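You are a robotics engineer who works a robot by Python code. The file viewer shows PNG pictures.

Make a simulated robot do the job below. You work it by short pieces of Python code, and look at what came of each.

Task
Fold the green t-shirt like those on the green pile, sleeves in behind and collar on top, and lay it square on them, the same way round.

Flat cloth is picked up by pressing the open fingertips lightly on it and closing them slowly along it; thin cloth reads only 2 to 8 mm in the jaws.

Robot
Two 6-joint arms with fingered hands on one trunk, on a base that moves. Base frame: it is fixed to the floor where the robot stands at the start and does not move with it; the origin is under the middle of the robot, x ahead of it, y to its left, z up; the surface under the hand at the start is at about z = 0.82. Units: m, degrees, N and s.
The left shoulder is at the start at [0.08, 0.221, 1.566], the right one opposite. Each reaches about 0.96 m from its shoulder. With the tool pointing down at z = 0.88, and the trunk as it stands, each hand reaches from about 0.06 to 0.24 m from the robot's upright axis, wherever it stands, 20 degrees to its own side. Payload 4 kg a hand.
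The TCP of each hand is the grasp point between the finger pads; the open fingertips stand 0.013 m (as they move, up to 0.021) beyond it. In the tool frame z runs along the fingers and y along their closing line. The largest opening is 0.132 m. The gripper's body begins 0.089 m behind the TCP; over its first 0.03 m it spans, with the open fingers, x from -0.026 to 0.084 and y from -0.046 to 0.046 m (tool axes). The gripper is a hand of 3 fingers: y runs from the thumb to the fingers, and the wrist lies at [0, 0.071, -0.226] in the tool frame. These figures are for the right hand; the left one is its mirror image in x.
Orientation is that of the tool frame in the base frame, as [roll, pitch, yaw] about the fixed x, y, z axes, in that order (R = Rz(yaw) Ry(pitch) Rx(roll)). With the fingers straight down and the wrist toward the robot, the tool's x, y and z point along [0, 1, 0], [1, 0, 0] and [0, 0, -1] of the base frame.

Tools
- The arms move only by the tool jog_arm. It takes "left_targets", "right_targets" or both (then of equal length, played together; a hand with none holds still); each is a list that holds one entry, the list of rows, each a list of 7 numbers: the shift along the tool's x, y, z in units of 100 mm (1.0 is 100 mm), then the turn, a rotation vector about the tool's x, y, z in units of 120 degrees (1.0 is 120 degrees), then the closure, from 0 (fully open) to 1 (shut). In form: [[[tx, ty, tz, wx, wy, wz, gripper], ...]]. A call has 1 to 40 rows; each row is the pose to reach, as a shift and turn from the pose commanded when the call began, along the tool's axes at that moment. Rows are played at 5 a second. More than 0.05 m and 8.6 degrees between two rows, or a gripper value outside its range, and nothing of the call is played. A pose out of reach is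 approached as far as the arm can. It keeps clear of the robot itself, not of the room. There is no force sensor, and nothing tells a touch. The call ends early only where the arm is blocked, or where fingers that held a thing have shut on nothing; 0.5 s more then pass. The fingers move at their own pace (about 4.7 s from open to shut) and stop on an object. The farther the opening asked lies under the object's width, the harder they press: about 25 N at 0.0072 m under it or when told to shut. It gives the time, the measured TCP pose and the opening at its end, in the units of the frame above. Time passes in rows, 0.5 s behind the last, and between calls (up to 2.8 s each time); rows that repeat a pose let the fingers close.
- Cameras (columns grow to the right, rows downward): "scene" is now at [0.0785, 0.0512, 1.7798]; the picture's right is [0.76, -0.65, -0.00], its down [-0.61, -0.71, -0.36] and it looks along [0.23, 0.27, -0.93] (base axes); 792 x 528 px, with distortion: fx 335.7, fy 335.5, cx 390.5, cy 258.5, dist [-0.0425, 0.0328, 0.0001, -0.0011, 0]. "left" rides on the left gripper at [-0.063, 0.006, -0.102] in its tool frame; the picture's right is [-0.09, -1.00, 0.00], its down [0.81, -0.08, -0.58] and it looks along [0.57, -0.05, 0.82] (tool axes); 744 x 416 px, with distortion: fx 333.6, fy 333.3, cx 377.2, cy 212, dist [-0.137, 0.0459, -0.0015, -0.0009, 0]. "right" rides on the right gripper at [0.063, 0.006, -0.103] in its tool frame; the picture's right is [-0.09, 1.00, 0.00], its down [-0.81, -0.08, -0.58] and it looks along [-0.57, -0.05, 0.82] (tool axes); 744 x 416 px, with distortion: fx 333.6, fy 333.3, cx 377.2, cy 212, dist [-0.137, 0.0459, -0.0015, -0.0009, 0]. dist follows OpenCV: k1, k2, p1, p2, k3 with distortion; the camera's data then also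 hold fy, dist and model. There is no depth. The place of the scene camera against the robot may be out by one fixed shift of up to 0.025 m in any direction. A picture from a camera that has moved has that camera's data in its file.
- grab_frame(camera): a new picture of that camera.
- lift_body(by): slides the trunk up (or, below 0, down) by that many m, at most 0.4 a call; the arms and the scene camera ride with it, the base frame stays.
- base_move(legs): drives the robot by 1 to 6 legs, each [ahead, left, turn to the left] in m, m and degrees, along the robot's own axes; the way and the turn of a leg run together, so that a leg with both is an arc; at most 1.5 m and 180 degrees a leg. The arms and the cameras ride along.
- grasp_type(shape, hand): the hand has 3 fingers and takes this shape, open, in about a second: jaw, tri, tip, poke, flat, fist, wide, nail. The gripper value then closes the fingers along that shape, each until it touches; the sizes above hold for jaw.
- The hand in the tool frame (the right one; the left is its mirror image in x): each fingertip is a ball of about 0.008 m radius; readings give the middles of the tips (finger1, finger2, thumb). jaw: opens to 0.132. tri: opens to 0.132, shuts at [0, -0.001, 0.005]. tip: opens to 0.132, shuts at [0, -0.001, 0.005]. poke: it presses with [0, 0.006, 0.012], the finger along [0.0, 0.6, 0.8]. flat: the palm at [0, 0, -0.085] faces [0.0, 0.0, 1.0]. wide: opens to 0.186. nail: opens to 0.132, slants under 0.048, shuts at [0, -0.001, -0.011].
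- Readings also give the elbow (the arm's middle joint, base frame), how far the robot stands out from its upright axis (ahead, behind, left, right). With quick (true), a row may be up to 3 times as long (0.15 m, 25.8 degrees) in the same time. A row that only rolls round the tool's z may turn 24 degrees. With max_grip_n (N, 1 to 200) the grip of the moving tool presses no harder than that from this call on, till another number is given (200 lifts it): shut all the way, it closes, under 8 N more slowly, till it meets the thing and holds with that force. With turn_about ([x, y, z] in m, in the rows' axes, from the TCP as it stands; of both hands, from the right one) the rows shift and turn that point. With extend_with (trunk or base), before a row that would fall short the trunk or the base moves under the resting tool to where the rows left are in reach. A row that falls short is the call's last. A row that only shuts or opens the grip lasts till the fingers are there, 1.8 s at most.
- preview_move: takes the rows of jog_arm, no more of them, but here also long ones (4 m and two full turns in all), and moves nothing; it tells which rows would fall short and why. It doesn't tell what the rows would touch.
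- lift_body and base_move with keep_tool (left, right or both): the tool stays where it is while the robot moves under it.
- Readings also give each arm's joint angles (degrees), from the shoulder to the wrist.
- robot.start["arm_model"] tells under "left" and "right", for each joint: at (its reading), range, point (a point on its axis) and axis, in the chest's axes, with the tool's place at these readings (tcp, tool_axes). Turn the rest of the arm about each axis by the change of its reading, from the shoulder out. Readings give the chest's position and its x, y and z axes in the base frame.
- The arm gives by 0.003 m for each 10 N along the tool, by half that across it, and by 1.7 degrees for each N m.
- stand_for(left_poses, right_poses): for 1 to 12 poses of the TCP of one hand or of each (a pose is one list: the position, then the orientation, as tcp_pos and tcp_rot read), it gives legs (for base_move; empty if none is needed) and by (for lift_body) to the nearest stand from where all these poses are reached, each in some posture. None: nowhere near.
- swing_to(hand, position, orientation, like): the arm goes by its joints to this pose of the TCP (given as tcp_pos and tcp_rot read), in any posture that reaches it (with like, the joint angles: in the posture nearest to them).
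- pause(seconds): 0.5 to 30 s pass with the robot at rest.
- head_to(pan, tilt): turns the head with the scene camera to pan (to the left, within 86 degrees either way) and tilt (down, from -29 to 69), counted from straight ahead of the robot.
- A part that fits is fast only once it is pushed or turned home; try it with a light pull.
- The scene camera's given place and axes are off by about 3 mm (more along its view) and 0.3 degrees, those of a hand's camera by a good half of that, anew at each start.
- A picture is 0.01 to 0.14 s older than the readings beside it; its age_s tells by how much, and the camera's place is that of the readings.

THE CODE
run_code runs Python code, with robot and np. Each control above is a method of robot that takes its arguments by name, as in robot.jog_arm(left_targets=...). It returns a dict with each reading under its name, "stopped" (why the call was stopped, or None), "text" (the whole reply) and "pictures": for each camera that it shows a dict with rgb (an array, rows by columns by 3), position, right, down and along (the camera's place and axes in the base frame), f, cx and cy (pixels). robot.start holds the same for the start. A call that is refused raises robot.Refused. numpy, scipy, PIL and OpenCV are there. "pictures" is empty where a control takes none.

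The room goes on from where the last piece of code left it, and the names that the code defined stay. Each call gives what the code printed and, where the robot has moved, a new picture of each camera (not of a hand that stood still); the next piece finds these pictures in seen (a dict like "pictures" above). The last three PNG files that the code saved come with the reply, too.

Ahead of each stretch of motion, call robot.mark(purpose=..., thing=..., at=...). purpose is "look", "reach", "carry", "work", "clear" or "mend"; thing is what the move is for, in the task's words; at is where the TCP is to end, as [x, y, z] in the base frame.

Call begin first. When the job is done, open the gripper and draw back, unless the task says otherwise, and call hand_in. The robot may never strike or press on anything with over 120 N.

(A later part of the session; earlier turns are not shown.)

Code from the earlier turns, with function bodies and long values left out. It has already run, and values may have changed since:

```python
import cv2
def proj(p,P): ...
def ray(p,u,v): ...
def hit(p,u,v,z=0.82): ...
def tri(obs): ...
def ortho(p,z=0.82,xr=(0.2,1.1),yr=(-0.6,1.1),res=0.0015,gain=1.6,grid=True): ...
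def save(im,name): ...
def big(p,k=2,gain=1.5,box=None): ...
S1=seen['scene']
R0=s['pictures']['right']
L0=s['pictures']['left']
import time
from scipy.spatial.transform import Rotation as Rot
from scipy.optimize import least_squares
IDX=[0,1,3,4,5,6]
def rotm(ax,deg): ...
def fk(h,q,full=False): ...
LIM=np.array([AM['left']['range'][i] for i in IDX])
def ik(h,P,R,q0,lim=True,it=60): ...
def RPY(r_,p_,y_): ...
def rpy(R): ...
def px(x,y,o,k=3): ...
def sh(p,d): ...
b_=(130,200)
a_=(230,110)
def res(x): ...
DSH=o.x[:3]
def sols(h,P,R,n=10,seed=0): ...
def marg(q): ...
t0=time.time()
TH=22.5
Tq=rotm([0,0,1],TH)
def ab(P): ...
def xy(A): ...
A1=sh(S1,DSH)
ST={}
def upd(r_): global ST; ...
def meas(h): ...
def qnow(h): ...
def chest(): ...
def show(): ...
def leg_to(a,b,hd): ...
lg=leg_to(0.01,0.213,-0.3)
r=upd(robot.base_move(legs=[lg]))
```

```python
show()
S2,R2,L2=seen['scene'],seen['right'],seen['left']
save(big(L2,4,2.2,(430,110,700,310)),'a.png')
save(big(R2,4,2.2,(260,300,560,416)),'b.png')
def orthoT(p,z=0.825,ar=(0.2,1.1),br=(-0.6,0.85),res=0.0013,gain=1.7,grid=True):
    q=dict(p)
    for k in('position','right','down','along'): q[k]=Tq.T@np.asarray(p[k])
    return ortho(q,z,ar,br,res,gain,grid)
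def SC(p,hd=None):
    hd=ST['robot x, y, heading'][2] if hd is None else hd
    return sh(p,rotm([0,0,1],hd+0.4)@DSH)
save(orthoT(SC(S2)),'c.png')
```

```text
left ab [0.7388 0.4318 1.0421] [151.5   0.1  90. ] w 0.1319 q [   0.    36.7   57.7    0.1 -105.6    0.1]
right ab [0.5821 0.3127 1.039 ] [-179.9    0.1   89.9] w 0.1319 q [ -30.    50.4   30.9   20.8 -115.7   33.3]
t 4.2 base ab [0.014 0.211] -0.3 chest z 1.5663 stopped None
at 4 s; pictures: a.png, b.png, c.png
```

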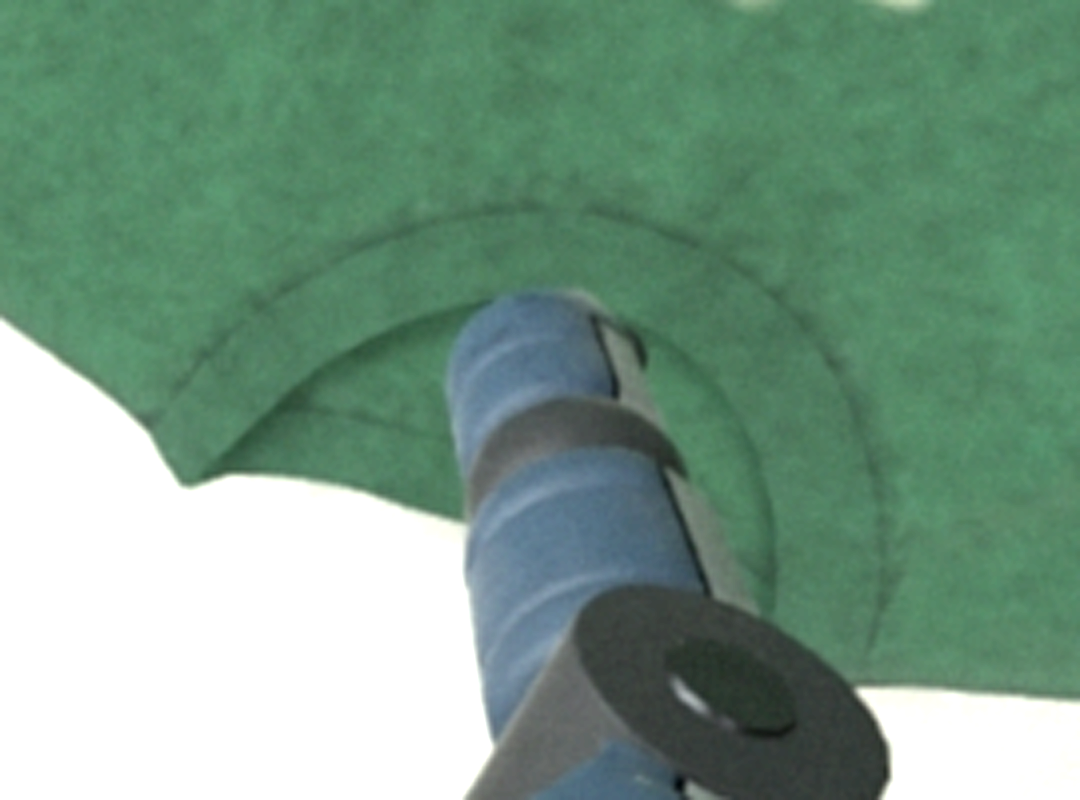

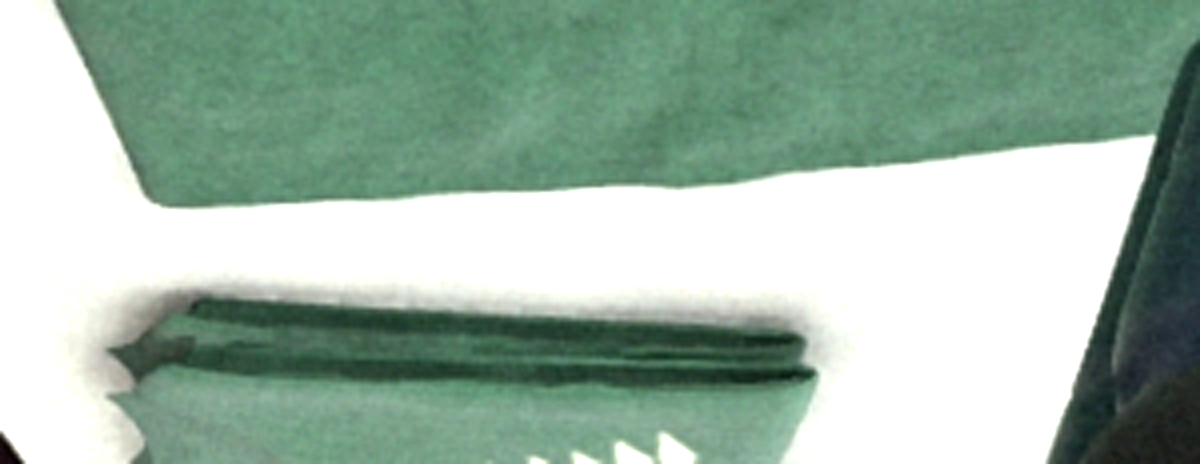

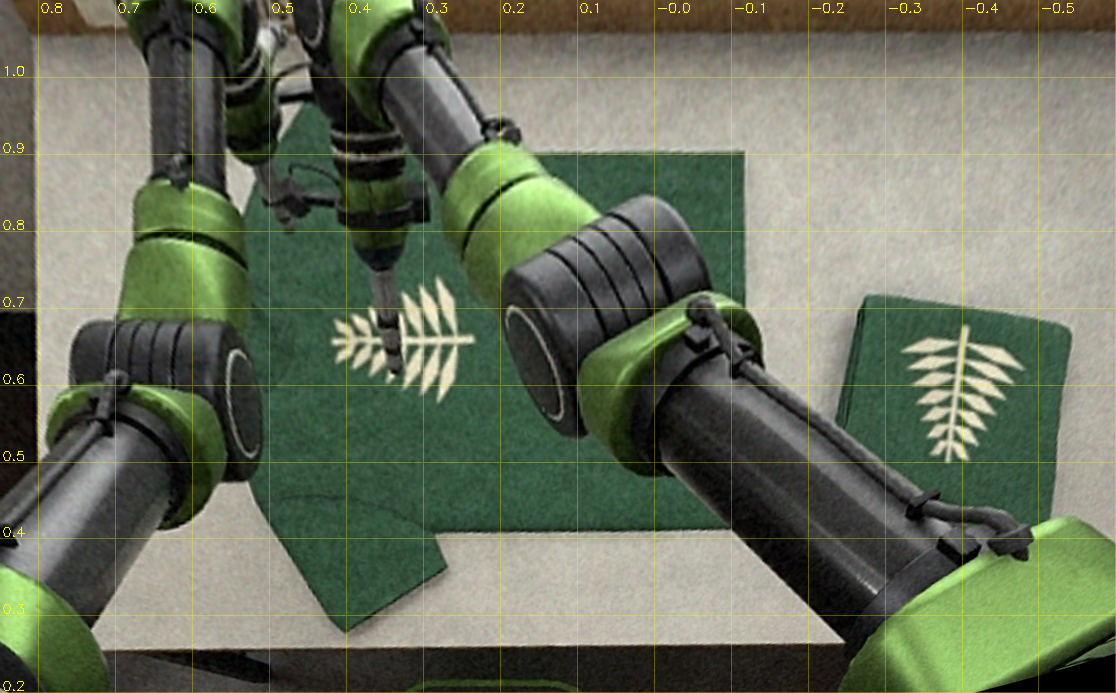

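```python
def T3(obs):
    X,e=tri(obs);return np.round(ab(X),4),[list(x) for x in e]
print('hem near',T3([(R0,*px(21,119,a_)),(R2,*px(152,203,(260,300),4))]))
print('far pit',T3([(L0,*px(330,937,(320,40))),(R2,700.5,68)]))
print('far sleeve tip',T3([(L0,*px(173,1017,(320,40))),(L2,254.5,19)]))
print('far sleeve low',T3([(L0,*px(243,895,(320,40))),(R2,739,83)]))
print('pile collar tip',T3([(R0,*px(146,484,a_)),(R2,*px(106,396,(260,300),4))]))
print('pile leaf',T3([(R0,*px(805,314,a_)),(R2,*px(660,432,(260,300),4))]))
print('pile leaf2',T3([(R0,*px(752,349,a_)),(R2,*px(617,441,(260,300),4))]))
print('pile bottom corner',T3([(R0,*px(172,305,a_)),(R2,*px(198,298,(260,300),4))]))
save(orthoT(R2,ar=(0.2,1.05),br=(-0.2,0.45),res=0.0009),'a.png')
save(orthoT(L2,ar=(0.35,1.1),br=(0.25,0.85),res=0.0008),'b.png')
save(big(S2,5,1.8,(550,290,710,450)),'c.png')
```

```text
hem near (array([ 0.4033, -0.1245,  0.8246]), [[np.float64(1.0), np.float64(-0.8)], [np.float64(-0.7), np.float64(0.4)]])
far pit (array([0.8918, 0.2947, 0.8265]), [[np.float64(-0.2), np.float64(0.1)], [np.float64(-0.3), np.float64(-0.0)]])
far sleeve tip (array([1.0195, 0.4096, 0.8281]), [[np.float64(-0.1), np.float64(0.0)], [np.float64(0.1), np.float64(-0.0)]])
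far sleeve low (array([0.9379, 0.2766, 0.8261]), [[np.float64(0.2), np.float64(-0.1)], [np.float64(0.6), np.float64(-0.1)]])
pile collar tip (array([ 0.3432, -0.2787,  0.838 ]), [[np.float64(0.3), np.float64(-0.3)], [np.float64(-0.2), np.float64(0.2)]])
pile leaf (array([ 0.6186, -0.3127,  0.8499]), [[np.float64(0.7), np.float64(-0.3)], [np.float64(-0.5), np.float64(0.1)]])
pile leaf2 (array([ 0.5966, -0.3178,  0.8511]), [[np.float64(1.0), np.float64(-0.4)], [np.float64(-0.6), np.float64(0.1)]])
pile bottom corner (array([ 0.4012, -0.2159,  0.82  ]), [[np.float64(1.3), np.float64(-1.1)], [np.float64(-0.9), np.float64(0.6)]])
at 4 s; pictures: a.png, b.png, c.png
```

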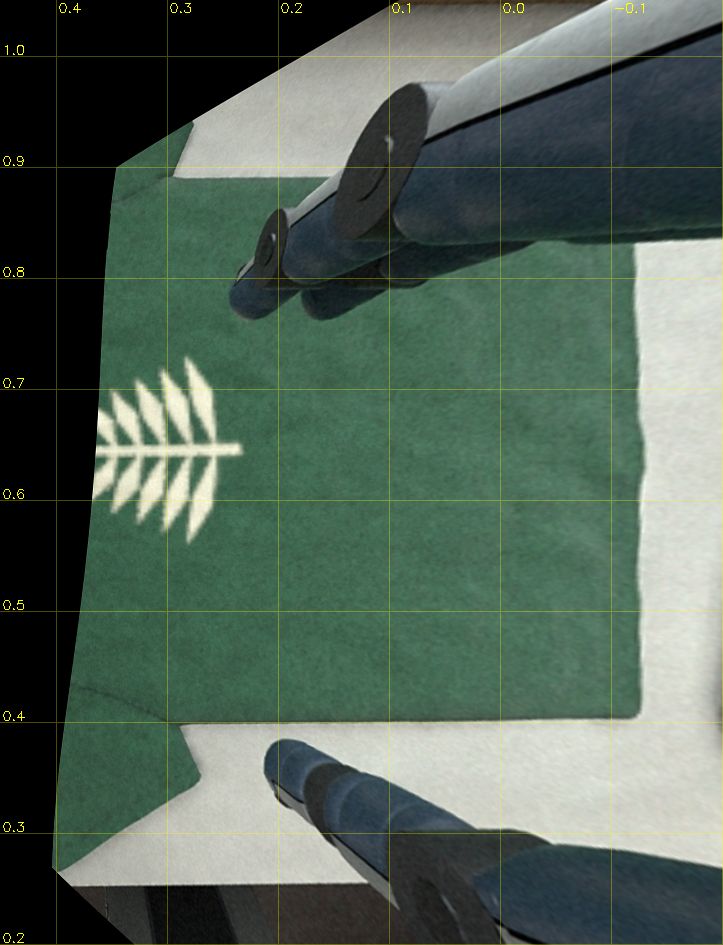

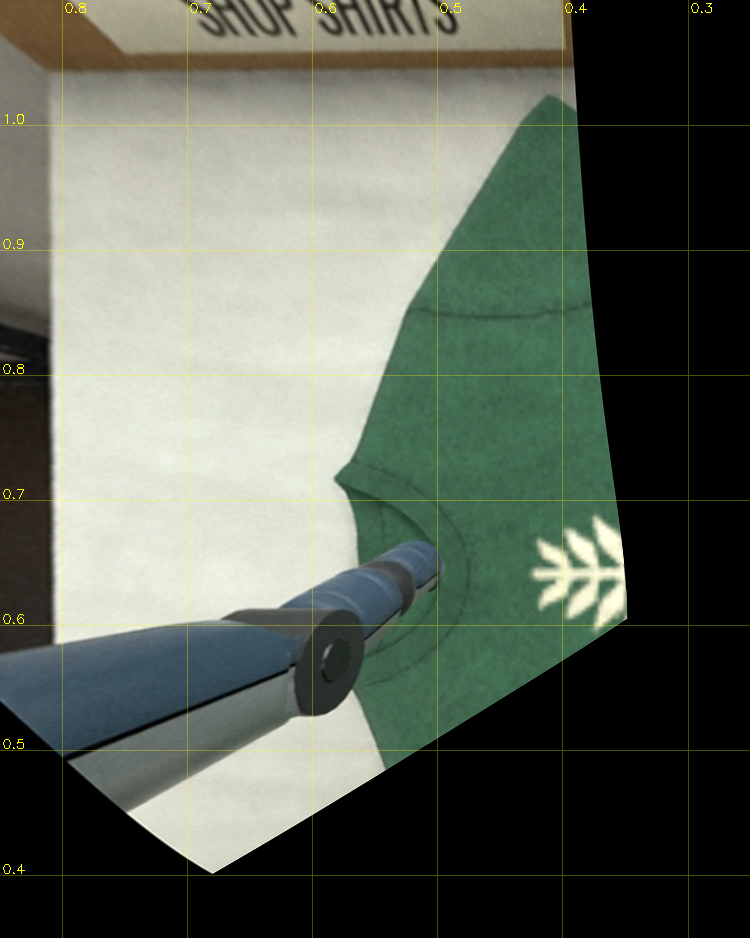

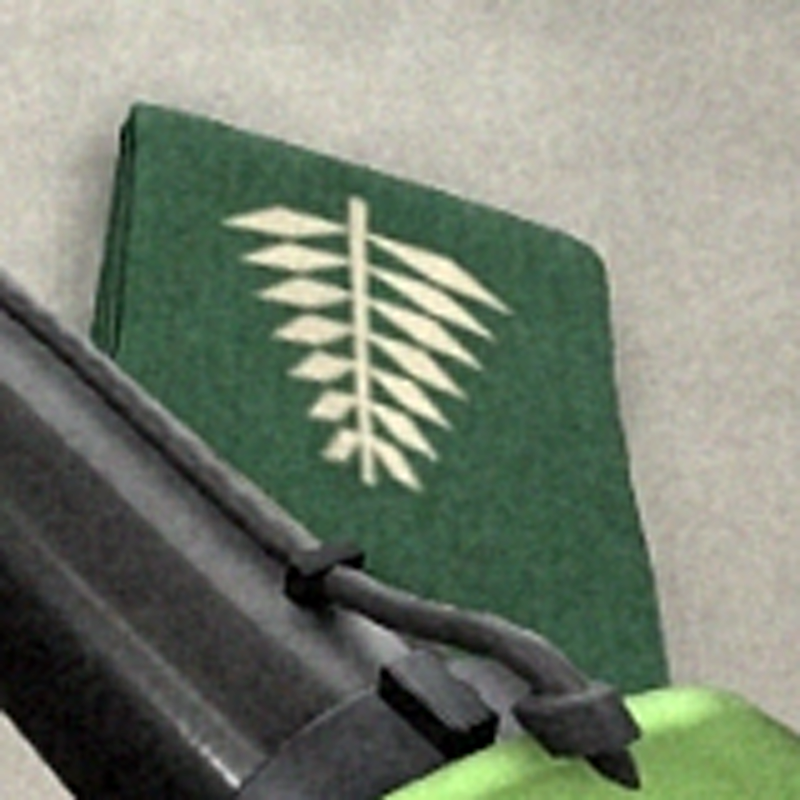

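```python
from scipy.spatial.transform import Slerp
def TR(yaw,tilt=0,tdir=0):
    """tool rotation (base frame): vertical with table-frame yaw, then fingers leaned by tilt toward table direction tdir"""
    ax=rotm([0,0,1],tdir)@np.array([0,-1,0.])
    return Tq@rotm(ax,tilt)@RPY(180,0,yaw)
def rows_of(poses,start):
    P0,R0_=start;out=[]
    for P,R,g in poses:
        out.append([*map(float,R0_.T@(P-P0)/0.1),*map(float,np.degrees(Rot.from_matrix(R0_.T@R).as_rotvec())/120),float(np.clip(g,0,1))])
    return out
def steps(poses,start):
    pp=[start]+[p[:2] for p in poses]
    return (round(max(np.linalg.norm(b[0]-a[0]) for a,b in zip(pp,pp[1:])),4),round(max(np.degrees(Rot.from_matrix(a[1].T@b[1]).magnitude()) for a,b in zip(pp,pp[1:])),1))
def check(h,poses,q0=None,ch=None,verbose=0):
    c,A=ch or chest();q=qnow(h) if q0 is None else q0;Q=[];E=[]
    for P,R,*_ in poses:
        q,e=ik(h,A.T@(P-c),A.T@R,q);Q.append(q);E.append(e)
    Q=np.array(Q)
    print(h,'err %.4f'%max(E),'min',np.round(Q.min(0)),'max',np.round(Q.max(0)),'end',np.round(Q[-1]),'dq',np.round(np.abs(np.diff(Q,axis=0)).max(),1) if len(Q)>1 else 0)
    if verbose:
        for q,e in zip(Q,E):print(np.round(q),round(e,4))
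    return Q
def ease(t): return t*t*(3-2*t)
def soft(t,k=0.5): return (1-k)*t+k*ease(t)
def hybrid(h,Pend,Rend,qseed,n,g0,g1,bump=np.zeros(3),delay=0.0):
    c,A=chest();q0=qnow(h);P0,R0_=meas(h)
    q1,e=ik(h,A.T@(Pend-c),A.T@Rend,qseed);print(h,'target q',np.round(q1),e)
    dR=R0_@(A@fk(h,q0)[1]).T
    out=[];q=q0.copy()
    for i in range(1,n+1):
        t=soft(i/n,0.4);tw=soft(np.clip((i/n-delay)/(1-delay),0,1),0.3)
        P=P0+(Pend-P0)*t+bump*np.sin(np.pi*t);w=(q0+(q1-q0)*tw)[3:]
        o=least_squares(lambda x:fk(h,np.r_[x,w])[0]-A.T@(P-c),q[:3]);q=np.r_[o.x,w]
        R=A@fk(h,q)[1];R=Rot.from_rotvec(Rot.from_matrix(dR).as_rotvec()*(1-t)).as_matrix()@R
        out.append((P,Rot.from_matrix(R).as_matrix(),g0+(g1-g0)*min(1,i/(n-4))))
    return out
YL,YR=-100,-80
G0=0.53
PL=hybrid('left',xy([0.508,0.510,1.065]),TR(YL),[14,0,100,13,-70,155],28,0,G0,xy([0,0.04,0.0]))
PR=hybrid('right',xy([0.508,-0.098,1.065]),TR(YR),[14,0,100,13,-70,155],28,0,G0,xy([0,-0.03,0.0]),0.1)
for h,p in(('left',PL),('right',PR)):
    print(steps(p,meas(h)));check(h,p)
print([round(np.linalg.norm(a[0]-b[0]),2) for a,b in zip(PL,PR)])
pv=robot.preview_move(left_targets=[rows_of(PL,meas('left'))],right_targets=[rows_of(PR,meas('right'))]);print(pv['text'])
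c,A=chest();ch2=(c-[0,0,0.155],A)
for h,b,y in(('left',.51,YL),('right',-.098,YR)):
    ps=[(xy([a,b,z]),TR(y,t)) for a,z,t in[(.508,.91,0),(.508,.835,0),(.6,.96,0),(.7,1.08,0),(.6,.96,15),(.5,.87,28),(.45,.85,30),(.45,.93,20),(.708,.9,0),(.708,.835,0),(.6,.96,0),(.48,1.08,10),(.6,.95,-10),(.69,.85,-20)]]
    check(h,ps,np.array([14,0,100,13,-70,155.]),ch2,h=='left')
```

```text
left target q [ 15.  -1. 114.  16. -76. 157.] 1.9667786351430677e-07
right target q [ 16.  -1. 114.  17. -77. 156.] 2.192782597961563e-07
(np.float64(0.0112), np.float64(7.1))
left err 0.0000 min [   0.   -1.   59.    1. -105.    4.] max [ 15.  36. 114.  16. -76. 157.] end [ 15.  -1. 114.  16. -76. 157.] dq 6.4
(np.float64(0.0191), np.float64(7.6))
right err 0.9584 min [ -29.   51.    2.   20. -115. -172.] max [ 27. 124.  28.  90. -83.  60.] end [  27.  124.    2.   75.  -83. -172.] dq 231.7
[np.float64(0.2), np.float64(0.21), np.float64(0.23), np.float64(0.24), np.float64(0.26), np.float64(0.27), np.float64(0.29), np.float64(0.31), np.float64(0.34), np.float64(0.36), np.float64(0.38), np.float64(0.4), np.float64(0.42), np.float64(0.44), np.float64(0.46), np.float64(0.48), np.float64(0.49), np.float64(0.51), np.float64(0.52), np.float64(0.54), np.float64(0.55), np.float64(0.56), np.float64(0.57), np.float64(0.58), np.float64(0.59), np.float64(0.59), np.float64(0.6), np.float64(0.61)]
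right hand would fall short: row 1, 2, 8, 9, 10, 11, 12, 13, 14, 15, 16, 17, 18, 19, 20, 21, 22, 23, 24, 25, 26, 27, 28 (row 1: joint 5 at its end (1 is at the shoulder); short by 0.008 m and 1.0 degrees; another posture of the arm reaches the last pose; with extend_with the robot looks for a place from which the rows are in reach)
left fingertips at the last pose, as now bent (base frame): [[0.198, 0.66, 1.061], [0.203, 0.637, 1.061], [0.346, 0.681, 1.062]]
right fingertips at the last pose, as now bent (base frame): [[0.478, 0.056, 1.119], [0.471, 0.077, 1.129], [0.527, 0.138, 1.004]]
left err 0.0000 min [  9. -26.  40.  10. -96. 111.] max [ 26.  43. 140.  58. -37. 164.] end [  9.  43.  40.  10. -65. 160.] dq 57.4
[ 15.  -1. 114.  16. -76. 157.] 0.0
[ 15.  -3. 104.  17. -64. 153.] 0.0
[ 12.  14. 104.  14. -80. 161.] 0.0
[ 10.  36.  91.  12. -89. 164.] 0.0
[ 13.   5. 111.  19. -65. 156.] 0.0
[ 21. -19. 114.  44. -38. 127.] 0.0
[ 26. -26. 115.  58. -37. 111.] 0.0
[ 23. -21. 129.  31. -56. 141.] 0.0
[  9.  29.  72.  14. -63. 158.] 0.0
[  9.  29.  61.  16. -52. 155.] 0.0
[ 12.  14. 104.  14. -80. 161.] 0.0
[ 18.   3. 140.  20. -96. 162.] 0.0
[ 11.  20.  95.  12. -87. 162.] 0.0
[  9.  43.  40.  10. -65. 160.] 0.0
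right err 0.0000 min [  9. -26.  40.  10. -96. 109.] max [ 28.  43. 139.  59. -39. 164.] end [  9.  43.  40.  10. -65. 159.] dq 57.5
at 4 s; pictures: scene
```

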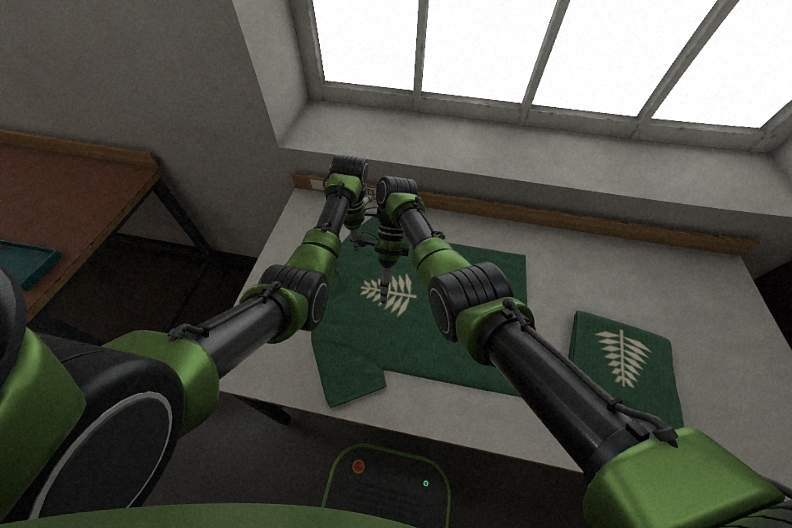

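```python
def hybrid(h,Pend,Rend,qseed,n,g0,g1,bump=np.zeros(3),wb=np.zeros(3)):
    c,A=chest();q0=qnow(h);P0,R0_=meas(h)
    q1,e=ik(h,A.T@(Pend-c),A.T@Rend,qseed);print(h,'target q',np.round(q1),e)
    dR=R0_@(A@fk(h,q0)[1]).T
    out=[];q=q0.copy();Q=[]
    for i in range(1,n+1):
        t=soft(i/n,0.3)
        P=P0+(Pend-P0)*t+bump*np.sin(np.pi*t);w=(q0+(q1-q0)*t)[3:]+wb*np.sin(np.pi*t**0.7)
        o=least_squares(lambda x:fk(h,np.r_[x,w])[0]-A.T@(P-c),q[:3],bounds=([-107,-66,10],[107,124,147]));q=np.r_[o.x,w];Q.append(q)
        R=A@fk(h,q)[1];R=Rot.from_rotvec(Rot.from_matrix(dR).as_rotvec()*(1-t)).as_matrix()@R
        out.append((P,Rot.from_matrix(R).as_matrix(),g0+(g1-g0)*min(1,i/(n-4))))
    print(np.round(np.array(Q)[::3]).astype(int).tolist())
    return out
PL=hybrid('left',xy([0.508,0.510,1.065]),TR(YL),[14,0,100,13,-70,155],27,0,G0,xy([0,0.04,0.0]))
PR=hybrid('right',xy([0.508,-0.098,1.065]),TR(YR),[14,0,100,13,-70,155],27,0,G0,xy([0,-0.03,0.0]),np.array([0,12,0]))
for h,p in(('left',PL),('right',PR)):
    print(steps(p,meas(h)));check(h,p)
pv=robot.preview_move(left_targets=[rows_of(PL,meas('left'))],right_targets=[rows_of(PR,meas('right'))]);print(pv['text'])
```

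```text
left target q [ 15.  -1. 114.  16. -76. 157.] 1.9667786351430677e-07
[[0, 35, 60, 1, -105, 4], [0, 26, 73, 2, -102, 19], [1, 21, 82, 4, -99, 36], [1, 16, 88, 6, -95, 55], [2, 13, 93, 8, -92, 75], [4, 10, 98, 10, -88, 95], [6, 8, 103, 12, -84, 114], [9, 4, 108, 14, -81, 132], [12, 1, 112, 15, -78, 148]]
right target q [ 16.  -1. 114.  17. -77. 156.] 2.192782597961563e-07
[[-29, 56, 19, 21, -112, 37], [-27, 59, 10, 20, -103, 48], [-24, 57, 10, 20, -96, 62], [-19, 56, 10, 19, -90, 76], [-14, 55, 10, 19, -86, 92], [-7, 54, 10, 18, -82, 107], [-1, 54, 10, 18, -80, 122], [6, 54, 10, 17, -79, 136], [12, 54, 10, 17, -77, 149]]
(np.float64(0.0112), np.float64(7.4))
left err 0.0000 min [   0.   -1.   60.    1. -105.    4.] max [ 15.  35. 114.  16. -76. 157.] end [ 15.  -1. 114.  16. -76. 157.] dq 6.7
(np.float64(0.0191), np.float64(7.3))
right err 0.8063 min [ -36.   30.    2.   17. -115. -172.] max [ 16.  80.  66. 135. -91.  41.] end [  16.   30.   66.   17. -108. -172.] dq 212.6
right hand would fall short: row 3, 4, 5, 6, 7, 8, 9, 10, 11, 12, 13, 14, 15, 16, 17, 18, 19, 20, 21, 22, 23 (row 3: joint 5 at its end (1 is at the shoulder); short by 0.014 m and 4.0 degrees; another posture of the arm reaches the last pose; with extend_with the robot looks for a place from which the rows are in reach)
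left fingertips at the last pose, as now bent (base frame): [[0.198, 0.66, 1.061], [0.203, 0.637, 1.061], [0.346, 0.681, 1.062]]
right fingertips at the last pose, as now bent (base frame): [[0.467, 0.054, 1.11], [0.457, 0.075, 1.118], [0.541, 0.14, 1.013]]
at 4 s; pictures: scene
```

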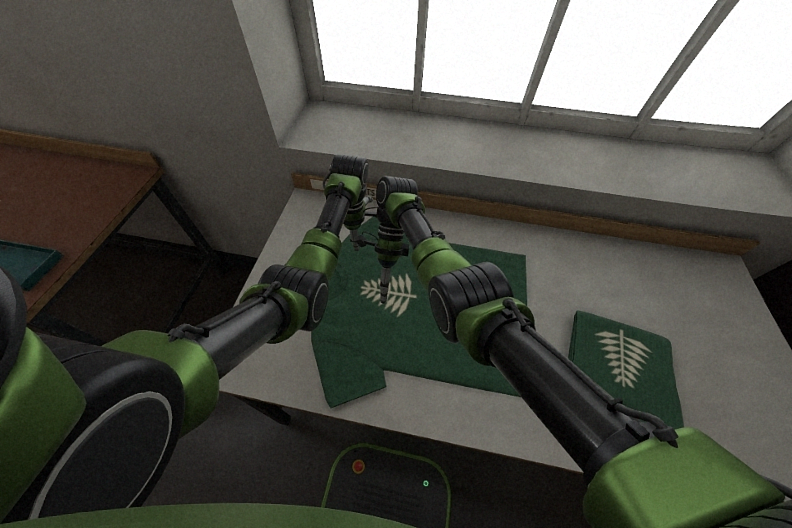

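```python
def jpath(h,Pend,Rend,qseed,n,g0,g1,pw=np.ones(6)):
    c,A=chest();q0=qnow(h);P0,R0_=meas(h)
    q1,e=ik(h,A.T@(Pend-c),A.T@Rend,qseed);print(h,'target q',np.round(q1),e)
    p,R=fk(h,q0);dR=Rot.from_matrix(R0_@(A@R).T).as_rotvec();dP=P0-(A@p+c)
    out=[]
    for i in range(1,n+1):
        t=soft(i/n,0.3);tt=1-(1-t)**pw
        p,R=fk(h,q0+(q1-q0)*tt)
        out.append((A@p+c+dP*(1-t),Rot.from_rotvec(dR*(1-t)).as_matrix()@Rot.from_matrix(A@R).as_matrix(),g0+(g1-g0)*min(1,i/(n-4))))
    return out
PR=jpath('right',xy([0.508,-0.098,1.065]),TR(YR),[14,0,100,13,-70,155],27,0,G0,np.array([1.5,1.2,1.2,1,1.3,1]))
print(steps(PR,meas('right')));check('right',PR)
for a,b in list(zip(PL,PR))[::3]:print(ab(a[0]),ab(b[0]))
pv=robot.preview_move(left_targets=[rows_of(PL,meas('left'))],right_targets=[rows_of(PR,meas('right'))]);print(pv['text'])
```

```text
right target q [ 16.  -1. 114.  17. -77. 156.] 2.192782597961563e-07
(np.float64(0.0286), np.float64(7.9))
right err 0.0000 min [ -28.   -1.   29.   17. -112.   36.] max [ 16.  51. 114.  20. -77. 156.] end [ 16.  -1. 114.  17. -77. 156.] dq 5.2
[0.7325 0.4373 1.0427] [0.5962 0.2934 1.0337]
[0.7107 0.4562 1.0449] [0.6338 0.2235 1.0199]
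[0.6853 0.4765 1.0474] [0.6556 0.1414 1.0113]
[0.6575 0.4951 1.0502] [0.6552 0.0585 1.0088]
[0.6283 0.5091 1.0531] [ 0.6346 -0.0128  1.012 ]
[0.5989 0.517  1.056 ] [ 0.6018 -0.0645  1.0198]
[0.5705 0.5189 1.0588] [ 0.5669 -0.0946  1.0313]
[0.5442 0.5166 1.0614] [ 0.5373 -0.1063  1.0449]
[0.521  0.5126 1.0637] [ 0.5164 -0.1046  1.0584]
every row is in reach
left fingertips at the last pose, as now bent (base frame): [[0.198, 0.66, 1.061], [0.203, 0.637, 1.061], [0.346, 0.681, 1.062]]
right fingertips at the last pose, as now bent (base frame): [[0.449, 0.052, 1.061], [0.436, 0.073, 1.061], [0.568, 0.143, 1.062]]
at 4 s; pictures: scene
```

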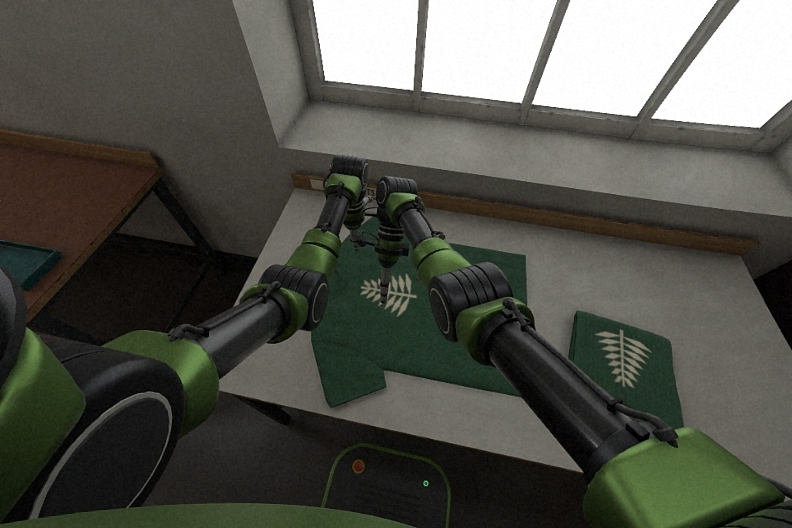

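```python
CMD={}
def play(PL=None,PR=None,usecmd=False,**kw):
    a={}
    for h,p in(('left',PL),('right',PR)):
        if p is not None:
            st=CMD[h] if (usecmd and h in CMD) else meas(h)
            a[h+'_targets']=[rows_of(p,st)]
    r_=upd(robot.jog_arm(**a,**kw))
    for h,p in(('left',PL),('right',PR)):
        if p is not None: CMD[h]=p[-1][:2]
    show();return r_
robot.mark(purpose="reach", thing="green t-shirt: shoulder and hem on the near fold line", at=list(xy([0.508,0.51,0.84])))
r=play(PL,PR); print(r['text']); P3=r['pictures']
if r['stopped'] is None:
    r=upd(robot.lift_body(by=-0.155));show()
    r=upd(robot.head_to(pan=0,tilt=58))
```

```text
left ab [0.5057 0.5097 1.0652] [-180.     0.1 -100. ] w 0.0616 q [ 14.6  -1.7 115.2  15.9 -76.5 156.9]
right ab [ 0.5058 -0.0982  1.0663] [-179.8    0.   -79.9] w 0.0619 q [ 16.4  -1.2 114.8  17.3 -77.  155. ]
t 10.8 base ab [0.014 0.211] -0.2 chest z 1.5662 stopped None
time: 10.8
left_tcp_pos: [0.2722, 0.6644, 1.0652]
left_tcp_rot: [-180.0, 0.1, -77.5]
left_gripper_width: 0.0616
left_shape: jaw
left_fingertips: [[-0.0118, 0.0383, 0.0056], [0.012, 0.0395, 0.005], [-0.0002, -0.04, 0.0041]]
left_joint angles: [14.6, -1.7, 0.0, 115.2, 15.9, -76.5, 156.9]
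left_elbow: [-0.061, 0.45, 1.19]
right_tcp_pos: [0.5049, 0.1028, 1.0663]
right_tcp_rot: [-179.8, 0.0, -57.4]
right_gripper_width: 0.0619
right_shape: jaw
right_fingertips: [[0.0121, 0.0386, 0.005], [-0.0114, 0.0384, 0.0045], [0.0, -0.0401, 0.0035]]
right_joint angles: [16.4, -1.2, 0.0, 114.8, 17.3, -77.0, 155.0]
right_elbow: [0.116, 0.029, 1.191]
left joints allow a turn about the tool's z of: [70.0, -10.0]
right joints allow a turn about the tool's z of: [10.0, -70.0]
trunk travel left (down, up): [-0.819, 0.021]
robot x, y, heading: [-0.0676, 0.1999, 22.3]
stands out: [0.57, 0.29, 0.39, 0.4]
chest position: [-0.0699, 0.2003, 1.5662]
chest axes: [[0.9242, 0.382, -0.0017], [-0.382, 0.9242, 0.0], [0.0016, 0.0006, 1.0]]
head pan, tilt: [12.2, 55.1]
left ab [0.5058 0.5098 0.912 ] [-180.     0.1 -100. ] w 0.0616 q [ 14.6  -1.7 115.4  15.9 -76.7 157. ]
right ab [ 0.5055 -0.0984  0.9123] [-179.8    0.   -79.9] w 0.0619 q [ 16.5  -1.2 114.9  17.3 -77.1 155.1]
t 13.2 base ab [0.014 0.211] -0.2 chest z 1.4113 stopped None
at 14 s; pictures: scene, right, left
```

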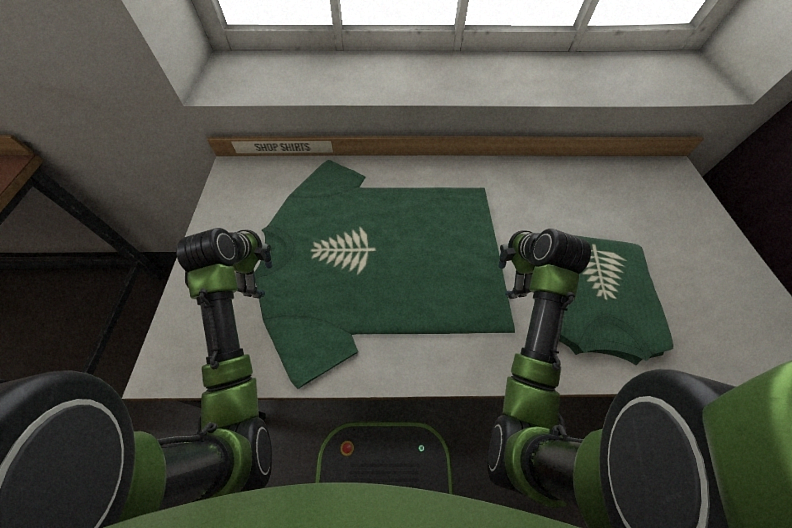

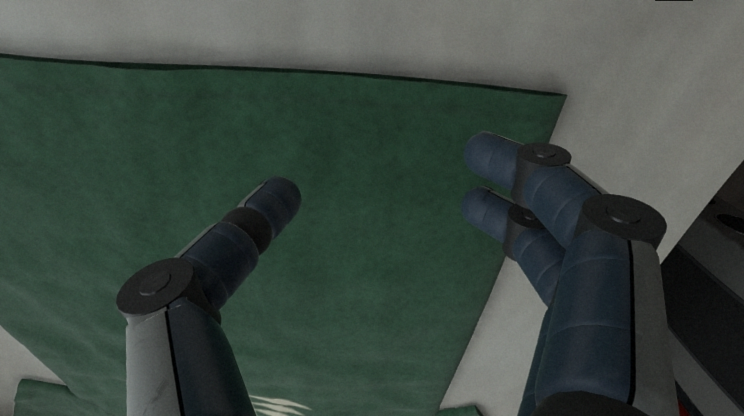

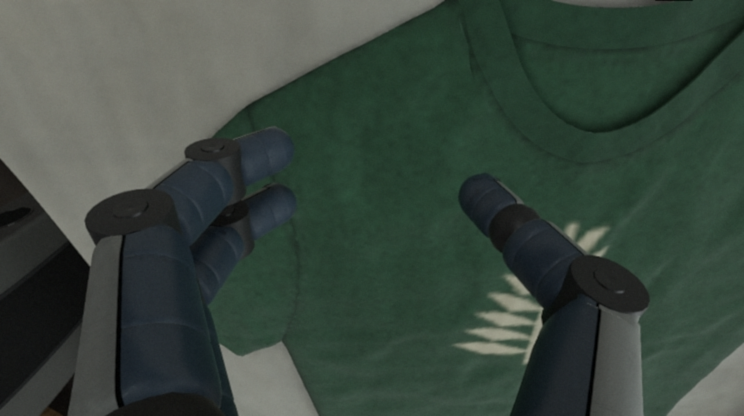

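```python
S4,R4,L4=seen['scene'],seen['right'],seen['left']
print(list(P3.keys()))
im1=orthoT(R4,z=0.826,ar=(0.36,0.70),br=(-0.2,0.1),res=0.0005);im2=orthoT(L4,z=0.826,ar=(0.36,0.70),br=(0.33,0.63),res=0.0005)
save(np.hstack([im2,im1[:im2.shape[0]]]),'a.png')
save(orthoT(SC(S4),z=0.826,br=(-0.65,0.85),res=0.0012),'b.png')
save(np.vstack([big(R4,4,2.2,(330,50,600,130)),big(P3['right'],4,2.2,(330,0,600,130))]),'c.png')
```

```text
[]
Traceback (most recent call last):
  File "code16", line 7, in <module>
    save(np.vstack([big(R4,4,2.2,(330,50,600,130)),big(P3['right'],4,2.2,(330,0,600,130))]),'c.png')
                                                       ~~^^^^^^^^^
KeyError: 'right'
at 14 s; pictures: a.png, b.png
```

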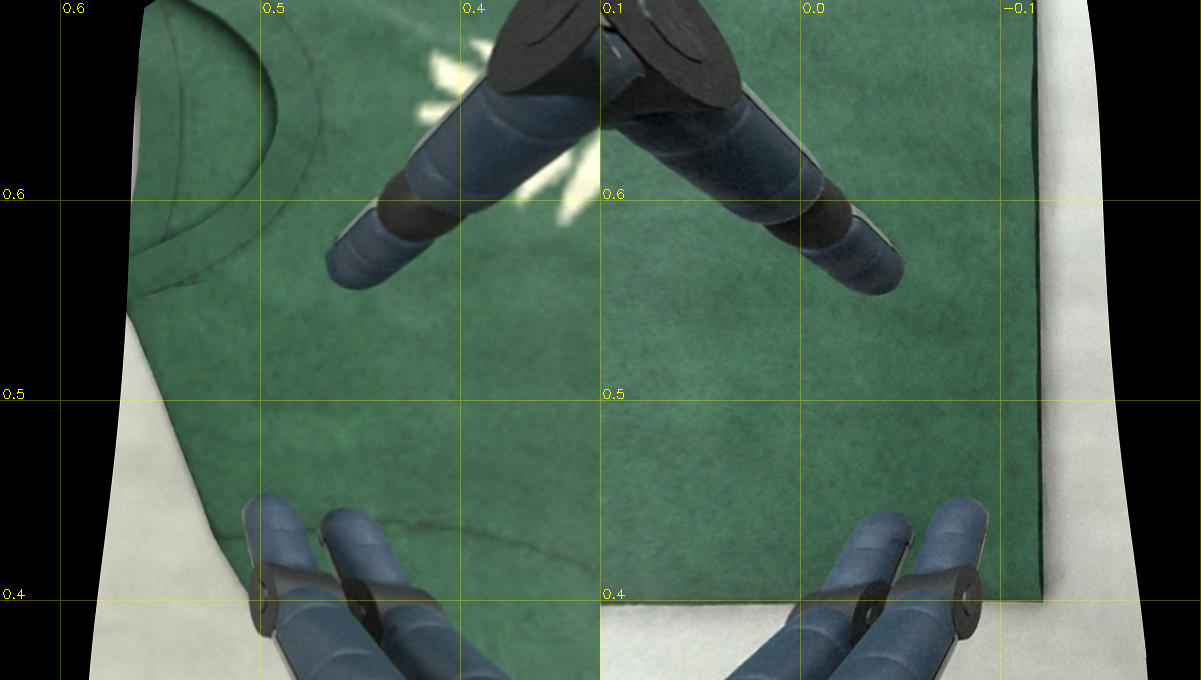

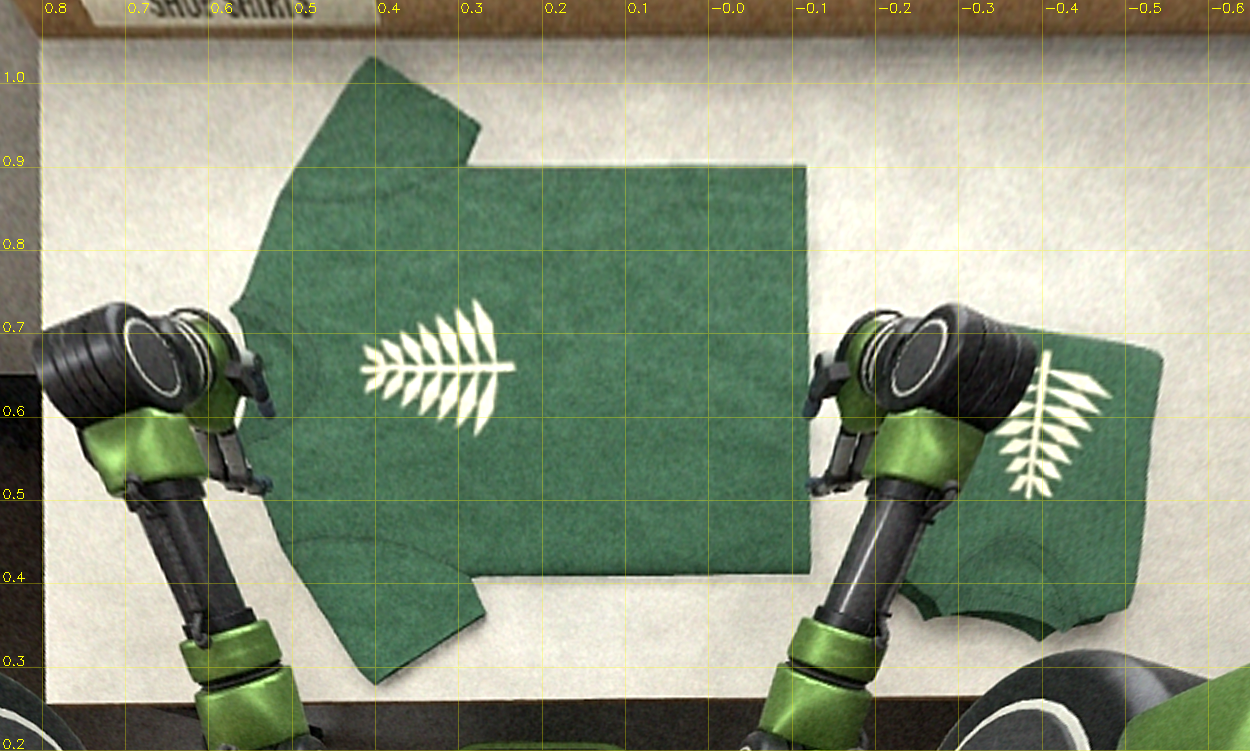

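```python
save(np.vstack([big(R4,6,2.6,(420,65,600,135)),big(R4,6,2.6,(100,45,280,100))]),'c.png')
save(big(S4,3,1.7,(240,150,690,400)),'b.png')
print(T3([(R4,566.5,95),(R0,*px(21,119,a_)),(R2,*px(152,203,(260,300),4))]))
print(T3([(R4,566.5,95),(R0,*px(21,119,a_))]))
print(T3([(L4,284,341),(R2,195,116.5)]))
```

```text
(array([ 0.4031, -0.1227,  0.827 ]), [[np.float64(-4.3), np.float64(-3.4)], [np.float64(-1.0), np.float64(-1.1)], [np.float64(-1.3), np.float64(1.1)]])
(array([ 0.4058, -0.123 ,  0.8341]), [[np.float64(-2.7), np.float64(-0.9)], [np.float64(-1.2), np.float64(0.9)]])
(array([0.3936, 0.2867, 0.8202]), [[np.float64(0.5), np.float64(-0.2)], [np.float64(-0.5), np.float64(0.2)]])
at 14 s; pictures: c.png, b.png
```

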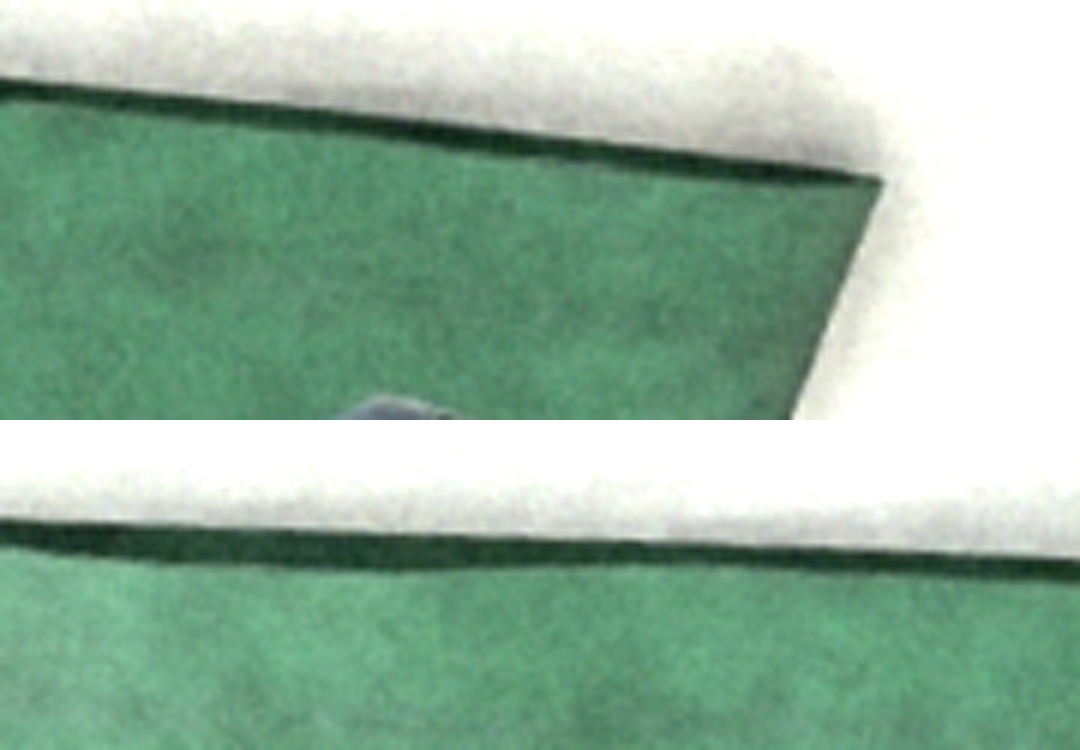

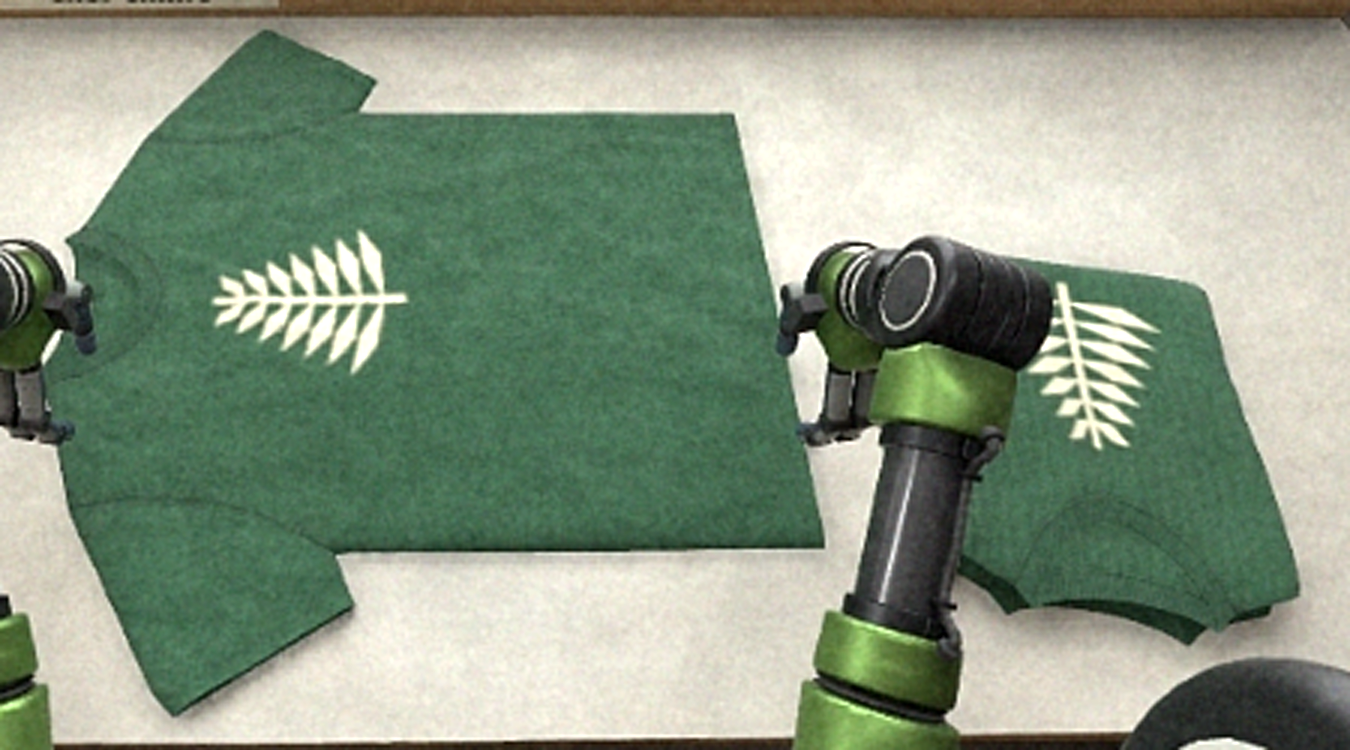

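```python
def seg(p0,p1,n,k=0.5):
    sl=Slerp([0,1],Rot.from_matrix([p0[1],p1[1]]));out=[]
    for i in range(1,n+1):
        t=soft(i/n,k);out.append((p0[0]+(p1[0]-p0[0])*t,sl(t).as_matrix(),p0[2]+(p1[2]-p0[2])*t))
    return out
def down(h,P,R,g,zs,g0=None):
    P0,R0_=meas(h);n=len(zs);sl=Slerp([0,1],Rot.from_matrix([R0_,R]));out=[];g0=g if g0 is None else g0
    for i,z in enumerate(zs):
        t=min(1,(i+1)/(n-2));p=P0+(P-P0)*t;p[2]=z;out.append((p,sl(t).as_matrix(),g0+(g-g0)*t))
    return out
zs=[0.90,0.88,0.862,0.849,0.841,0.837,0.834]
PL=down('left',xy([0.5055,0.508,0]),TR(YL),G0,zs);PR=down('right',xy([0.5055,-0.092,0]),TR(YR),G0,zs)
r=play(PL,PR);print(ST['left_fingertips'],ST['right_fingertips'])
```

```text
left ab [0.5053 0.5078 0.8364] [-180.     0.1 -100. ] w 0.0616 q [ 14.3  -3.9 104.8  17.  -64.4 153.4]
right ab [ 0.5052 -0.0923  0.8361] [179.9   0.1 -80.2] w 0.062 q [ 15.4  -3.4 104.3  17.7 -64.8 152.5]
t 16.1 base ab [0.014 0.211] -0.2 chest z 1.4115 stopped None
[[-0.0118, 0.0383, 0.0056], [0.012, 0.0395, 0.005], [-0.0002, -0.04, 0.0041]] [[0.0121, 0.0386, 0.005], [-0.0114, 0.0384, 0.0045], [0.0, -0.0401, 0.0035]]
at 16 s; pictures: scene, right, left
```

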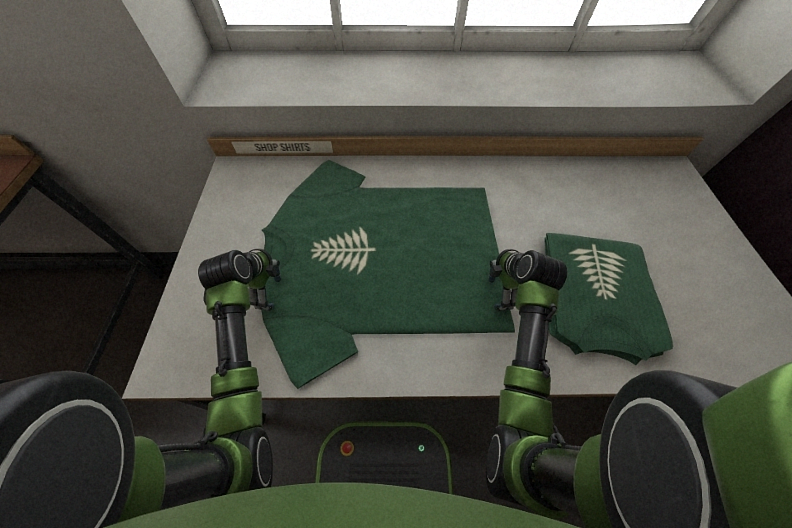

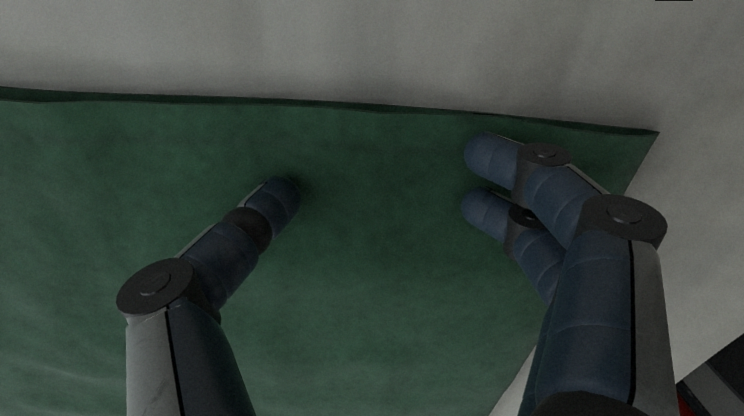

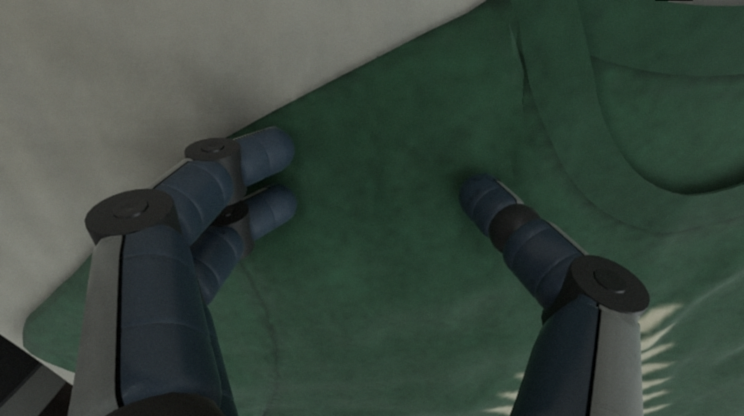

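```python
S5,R5,L5=seen['scene'],seen['right'],seen['left']
print(T3([(R4,566.5,95),(R5,659.5,131)]))
def zscan(p,q,ar,br,zs=np.arange(0.810,0.840,0.001),res=0.0006):
    out=[]
    for z in zs:
        ims=[]
        for c_ in(p,q):
            g=orthoT(c_,z,ar,br,res,1.0,False).astype(np.float32).mean(2)
            g=cv2.GaussianBlur(g,(0,0),1.5)-cv2.GaussianBlur(g,(0,0),10);ims.append(g.ravel())
        out.append(np.corrcoef(*ims)[0,1])
    i=int(np.argmax(out));return round(zs[i],4),round(out[i],2)
print('cloth R',zscan(R4,R5,(0.49,0.53),(-0.10,-0.02)),zscan(R4,R5,(0.48,0.54),(0.0,0.06)),zscan(R4,R5,(0.56,0.62),(-0.113,-0.09)))
print('table R',zscan(R4,R5,(0.42,0.62),(-0.15,-0.13)),zscan(R4,R5,(0.33,0.39),(-0.15,-0.11)))
print('cloth L',zscan(L4,L5,(0.49,0.53),(0.43,0.52)),zscan(L4,L5,(0.56,0.66),(0.50,0.55)))
print('table L',zscan(L4,L5,(0.38,0.47),(0.545,0.575)))
save(np.vstack([big(R5,3,2.4,(200,80,620,260)),big(L5,3,2.4,(160,80,580,260))]),'c.png')
```

```text
(array([ 0.3955, -0.1199,  0.8199]), [[np.float64(0.2), np.float64(-0.4)], [np.float64(-0.3), np.float64(0.5)]])
cloth R (np.float64(0.825), np.float64(0.52)) (np.float64(0.827), np.float64(0.58)) (np.float64(0.825), np.float64(0.81))
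table R (np.float64(0.833), np.float64(0.16)) (np.float64(0.81), np.float64(0.2))
cloth L (np.float64(0.827), np.float64(0.56)) (np.float64(0.829), np.float64(0.3))
table L (np.float64(0.81), np.float64(0.97))
at 16 s; pictures: c.png
```

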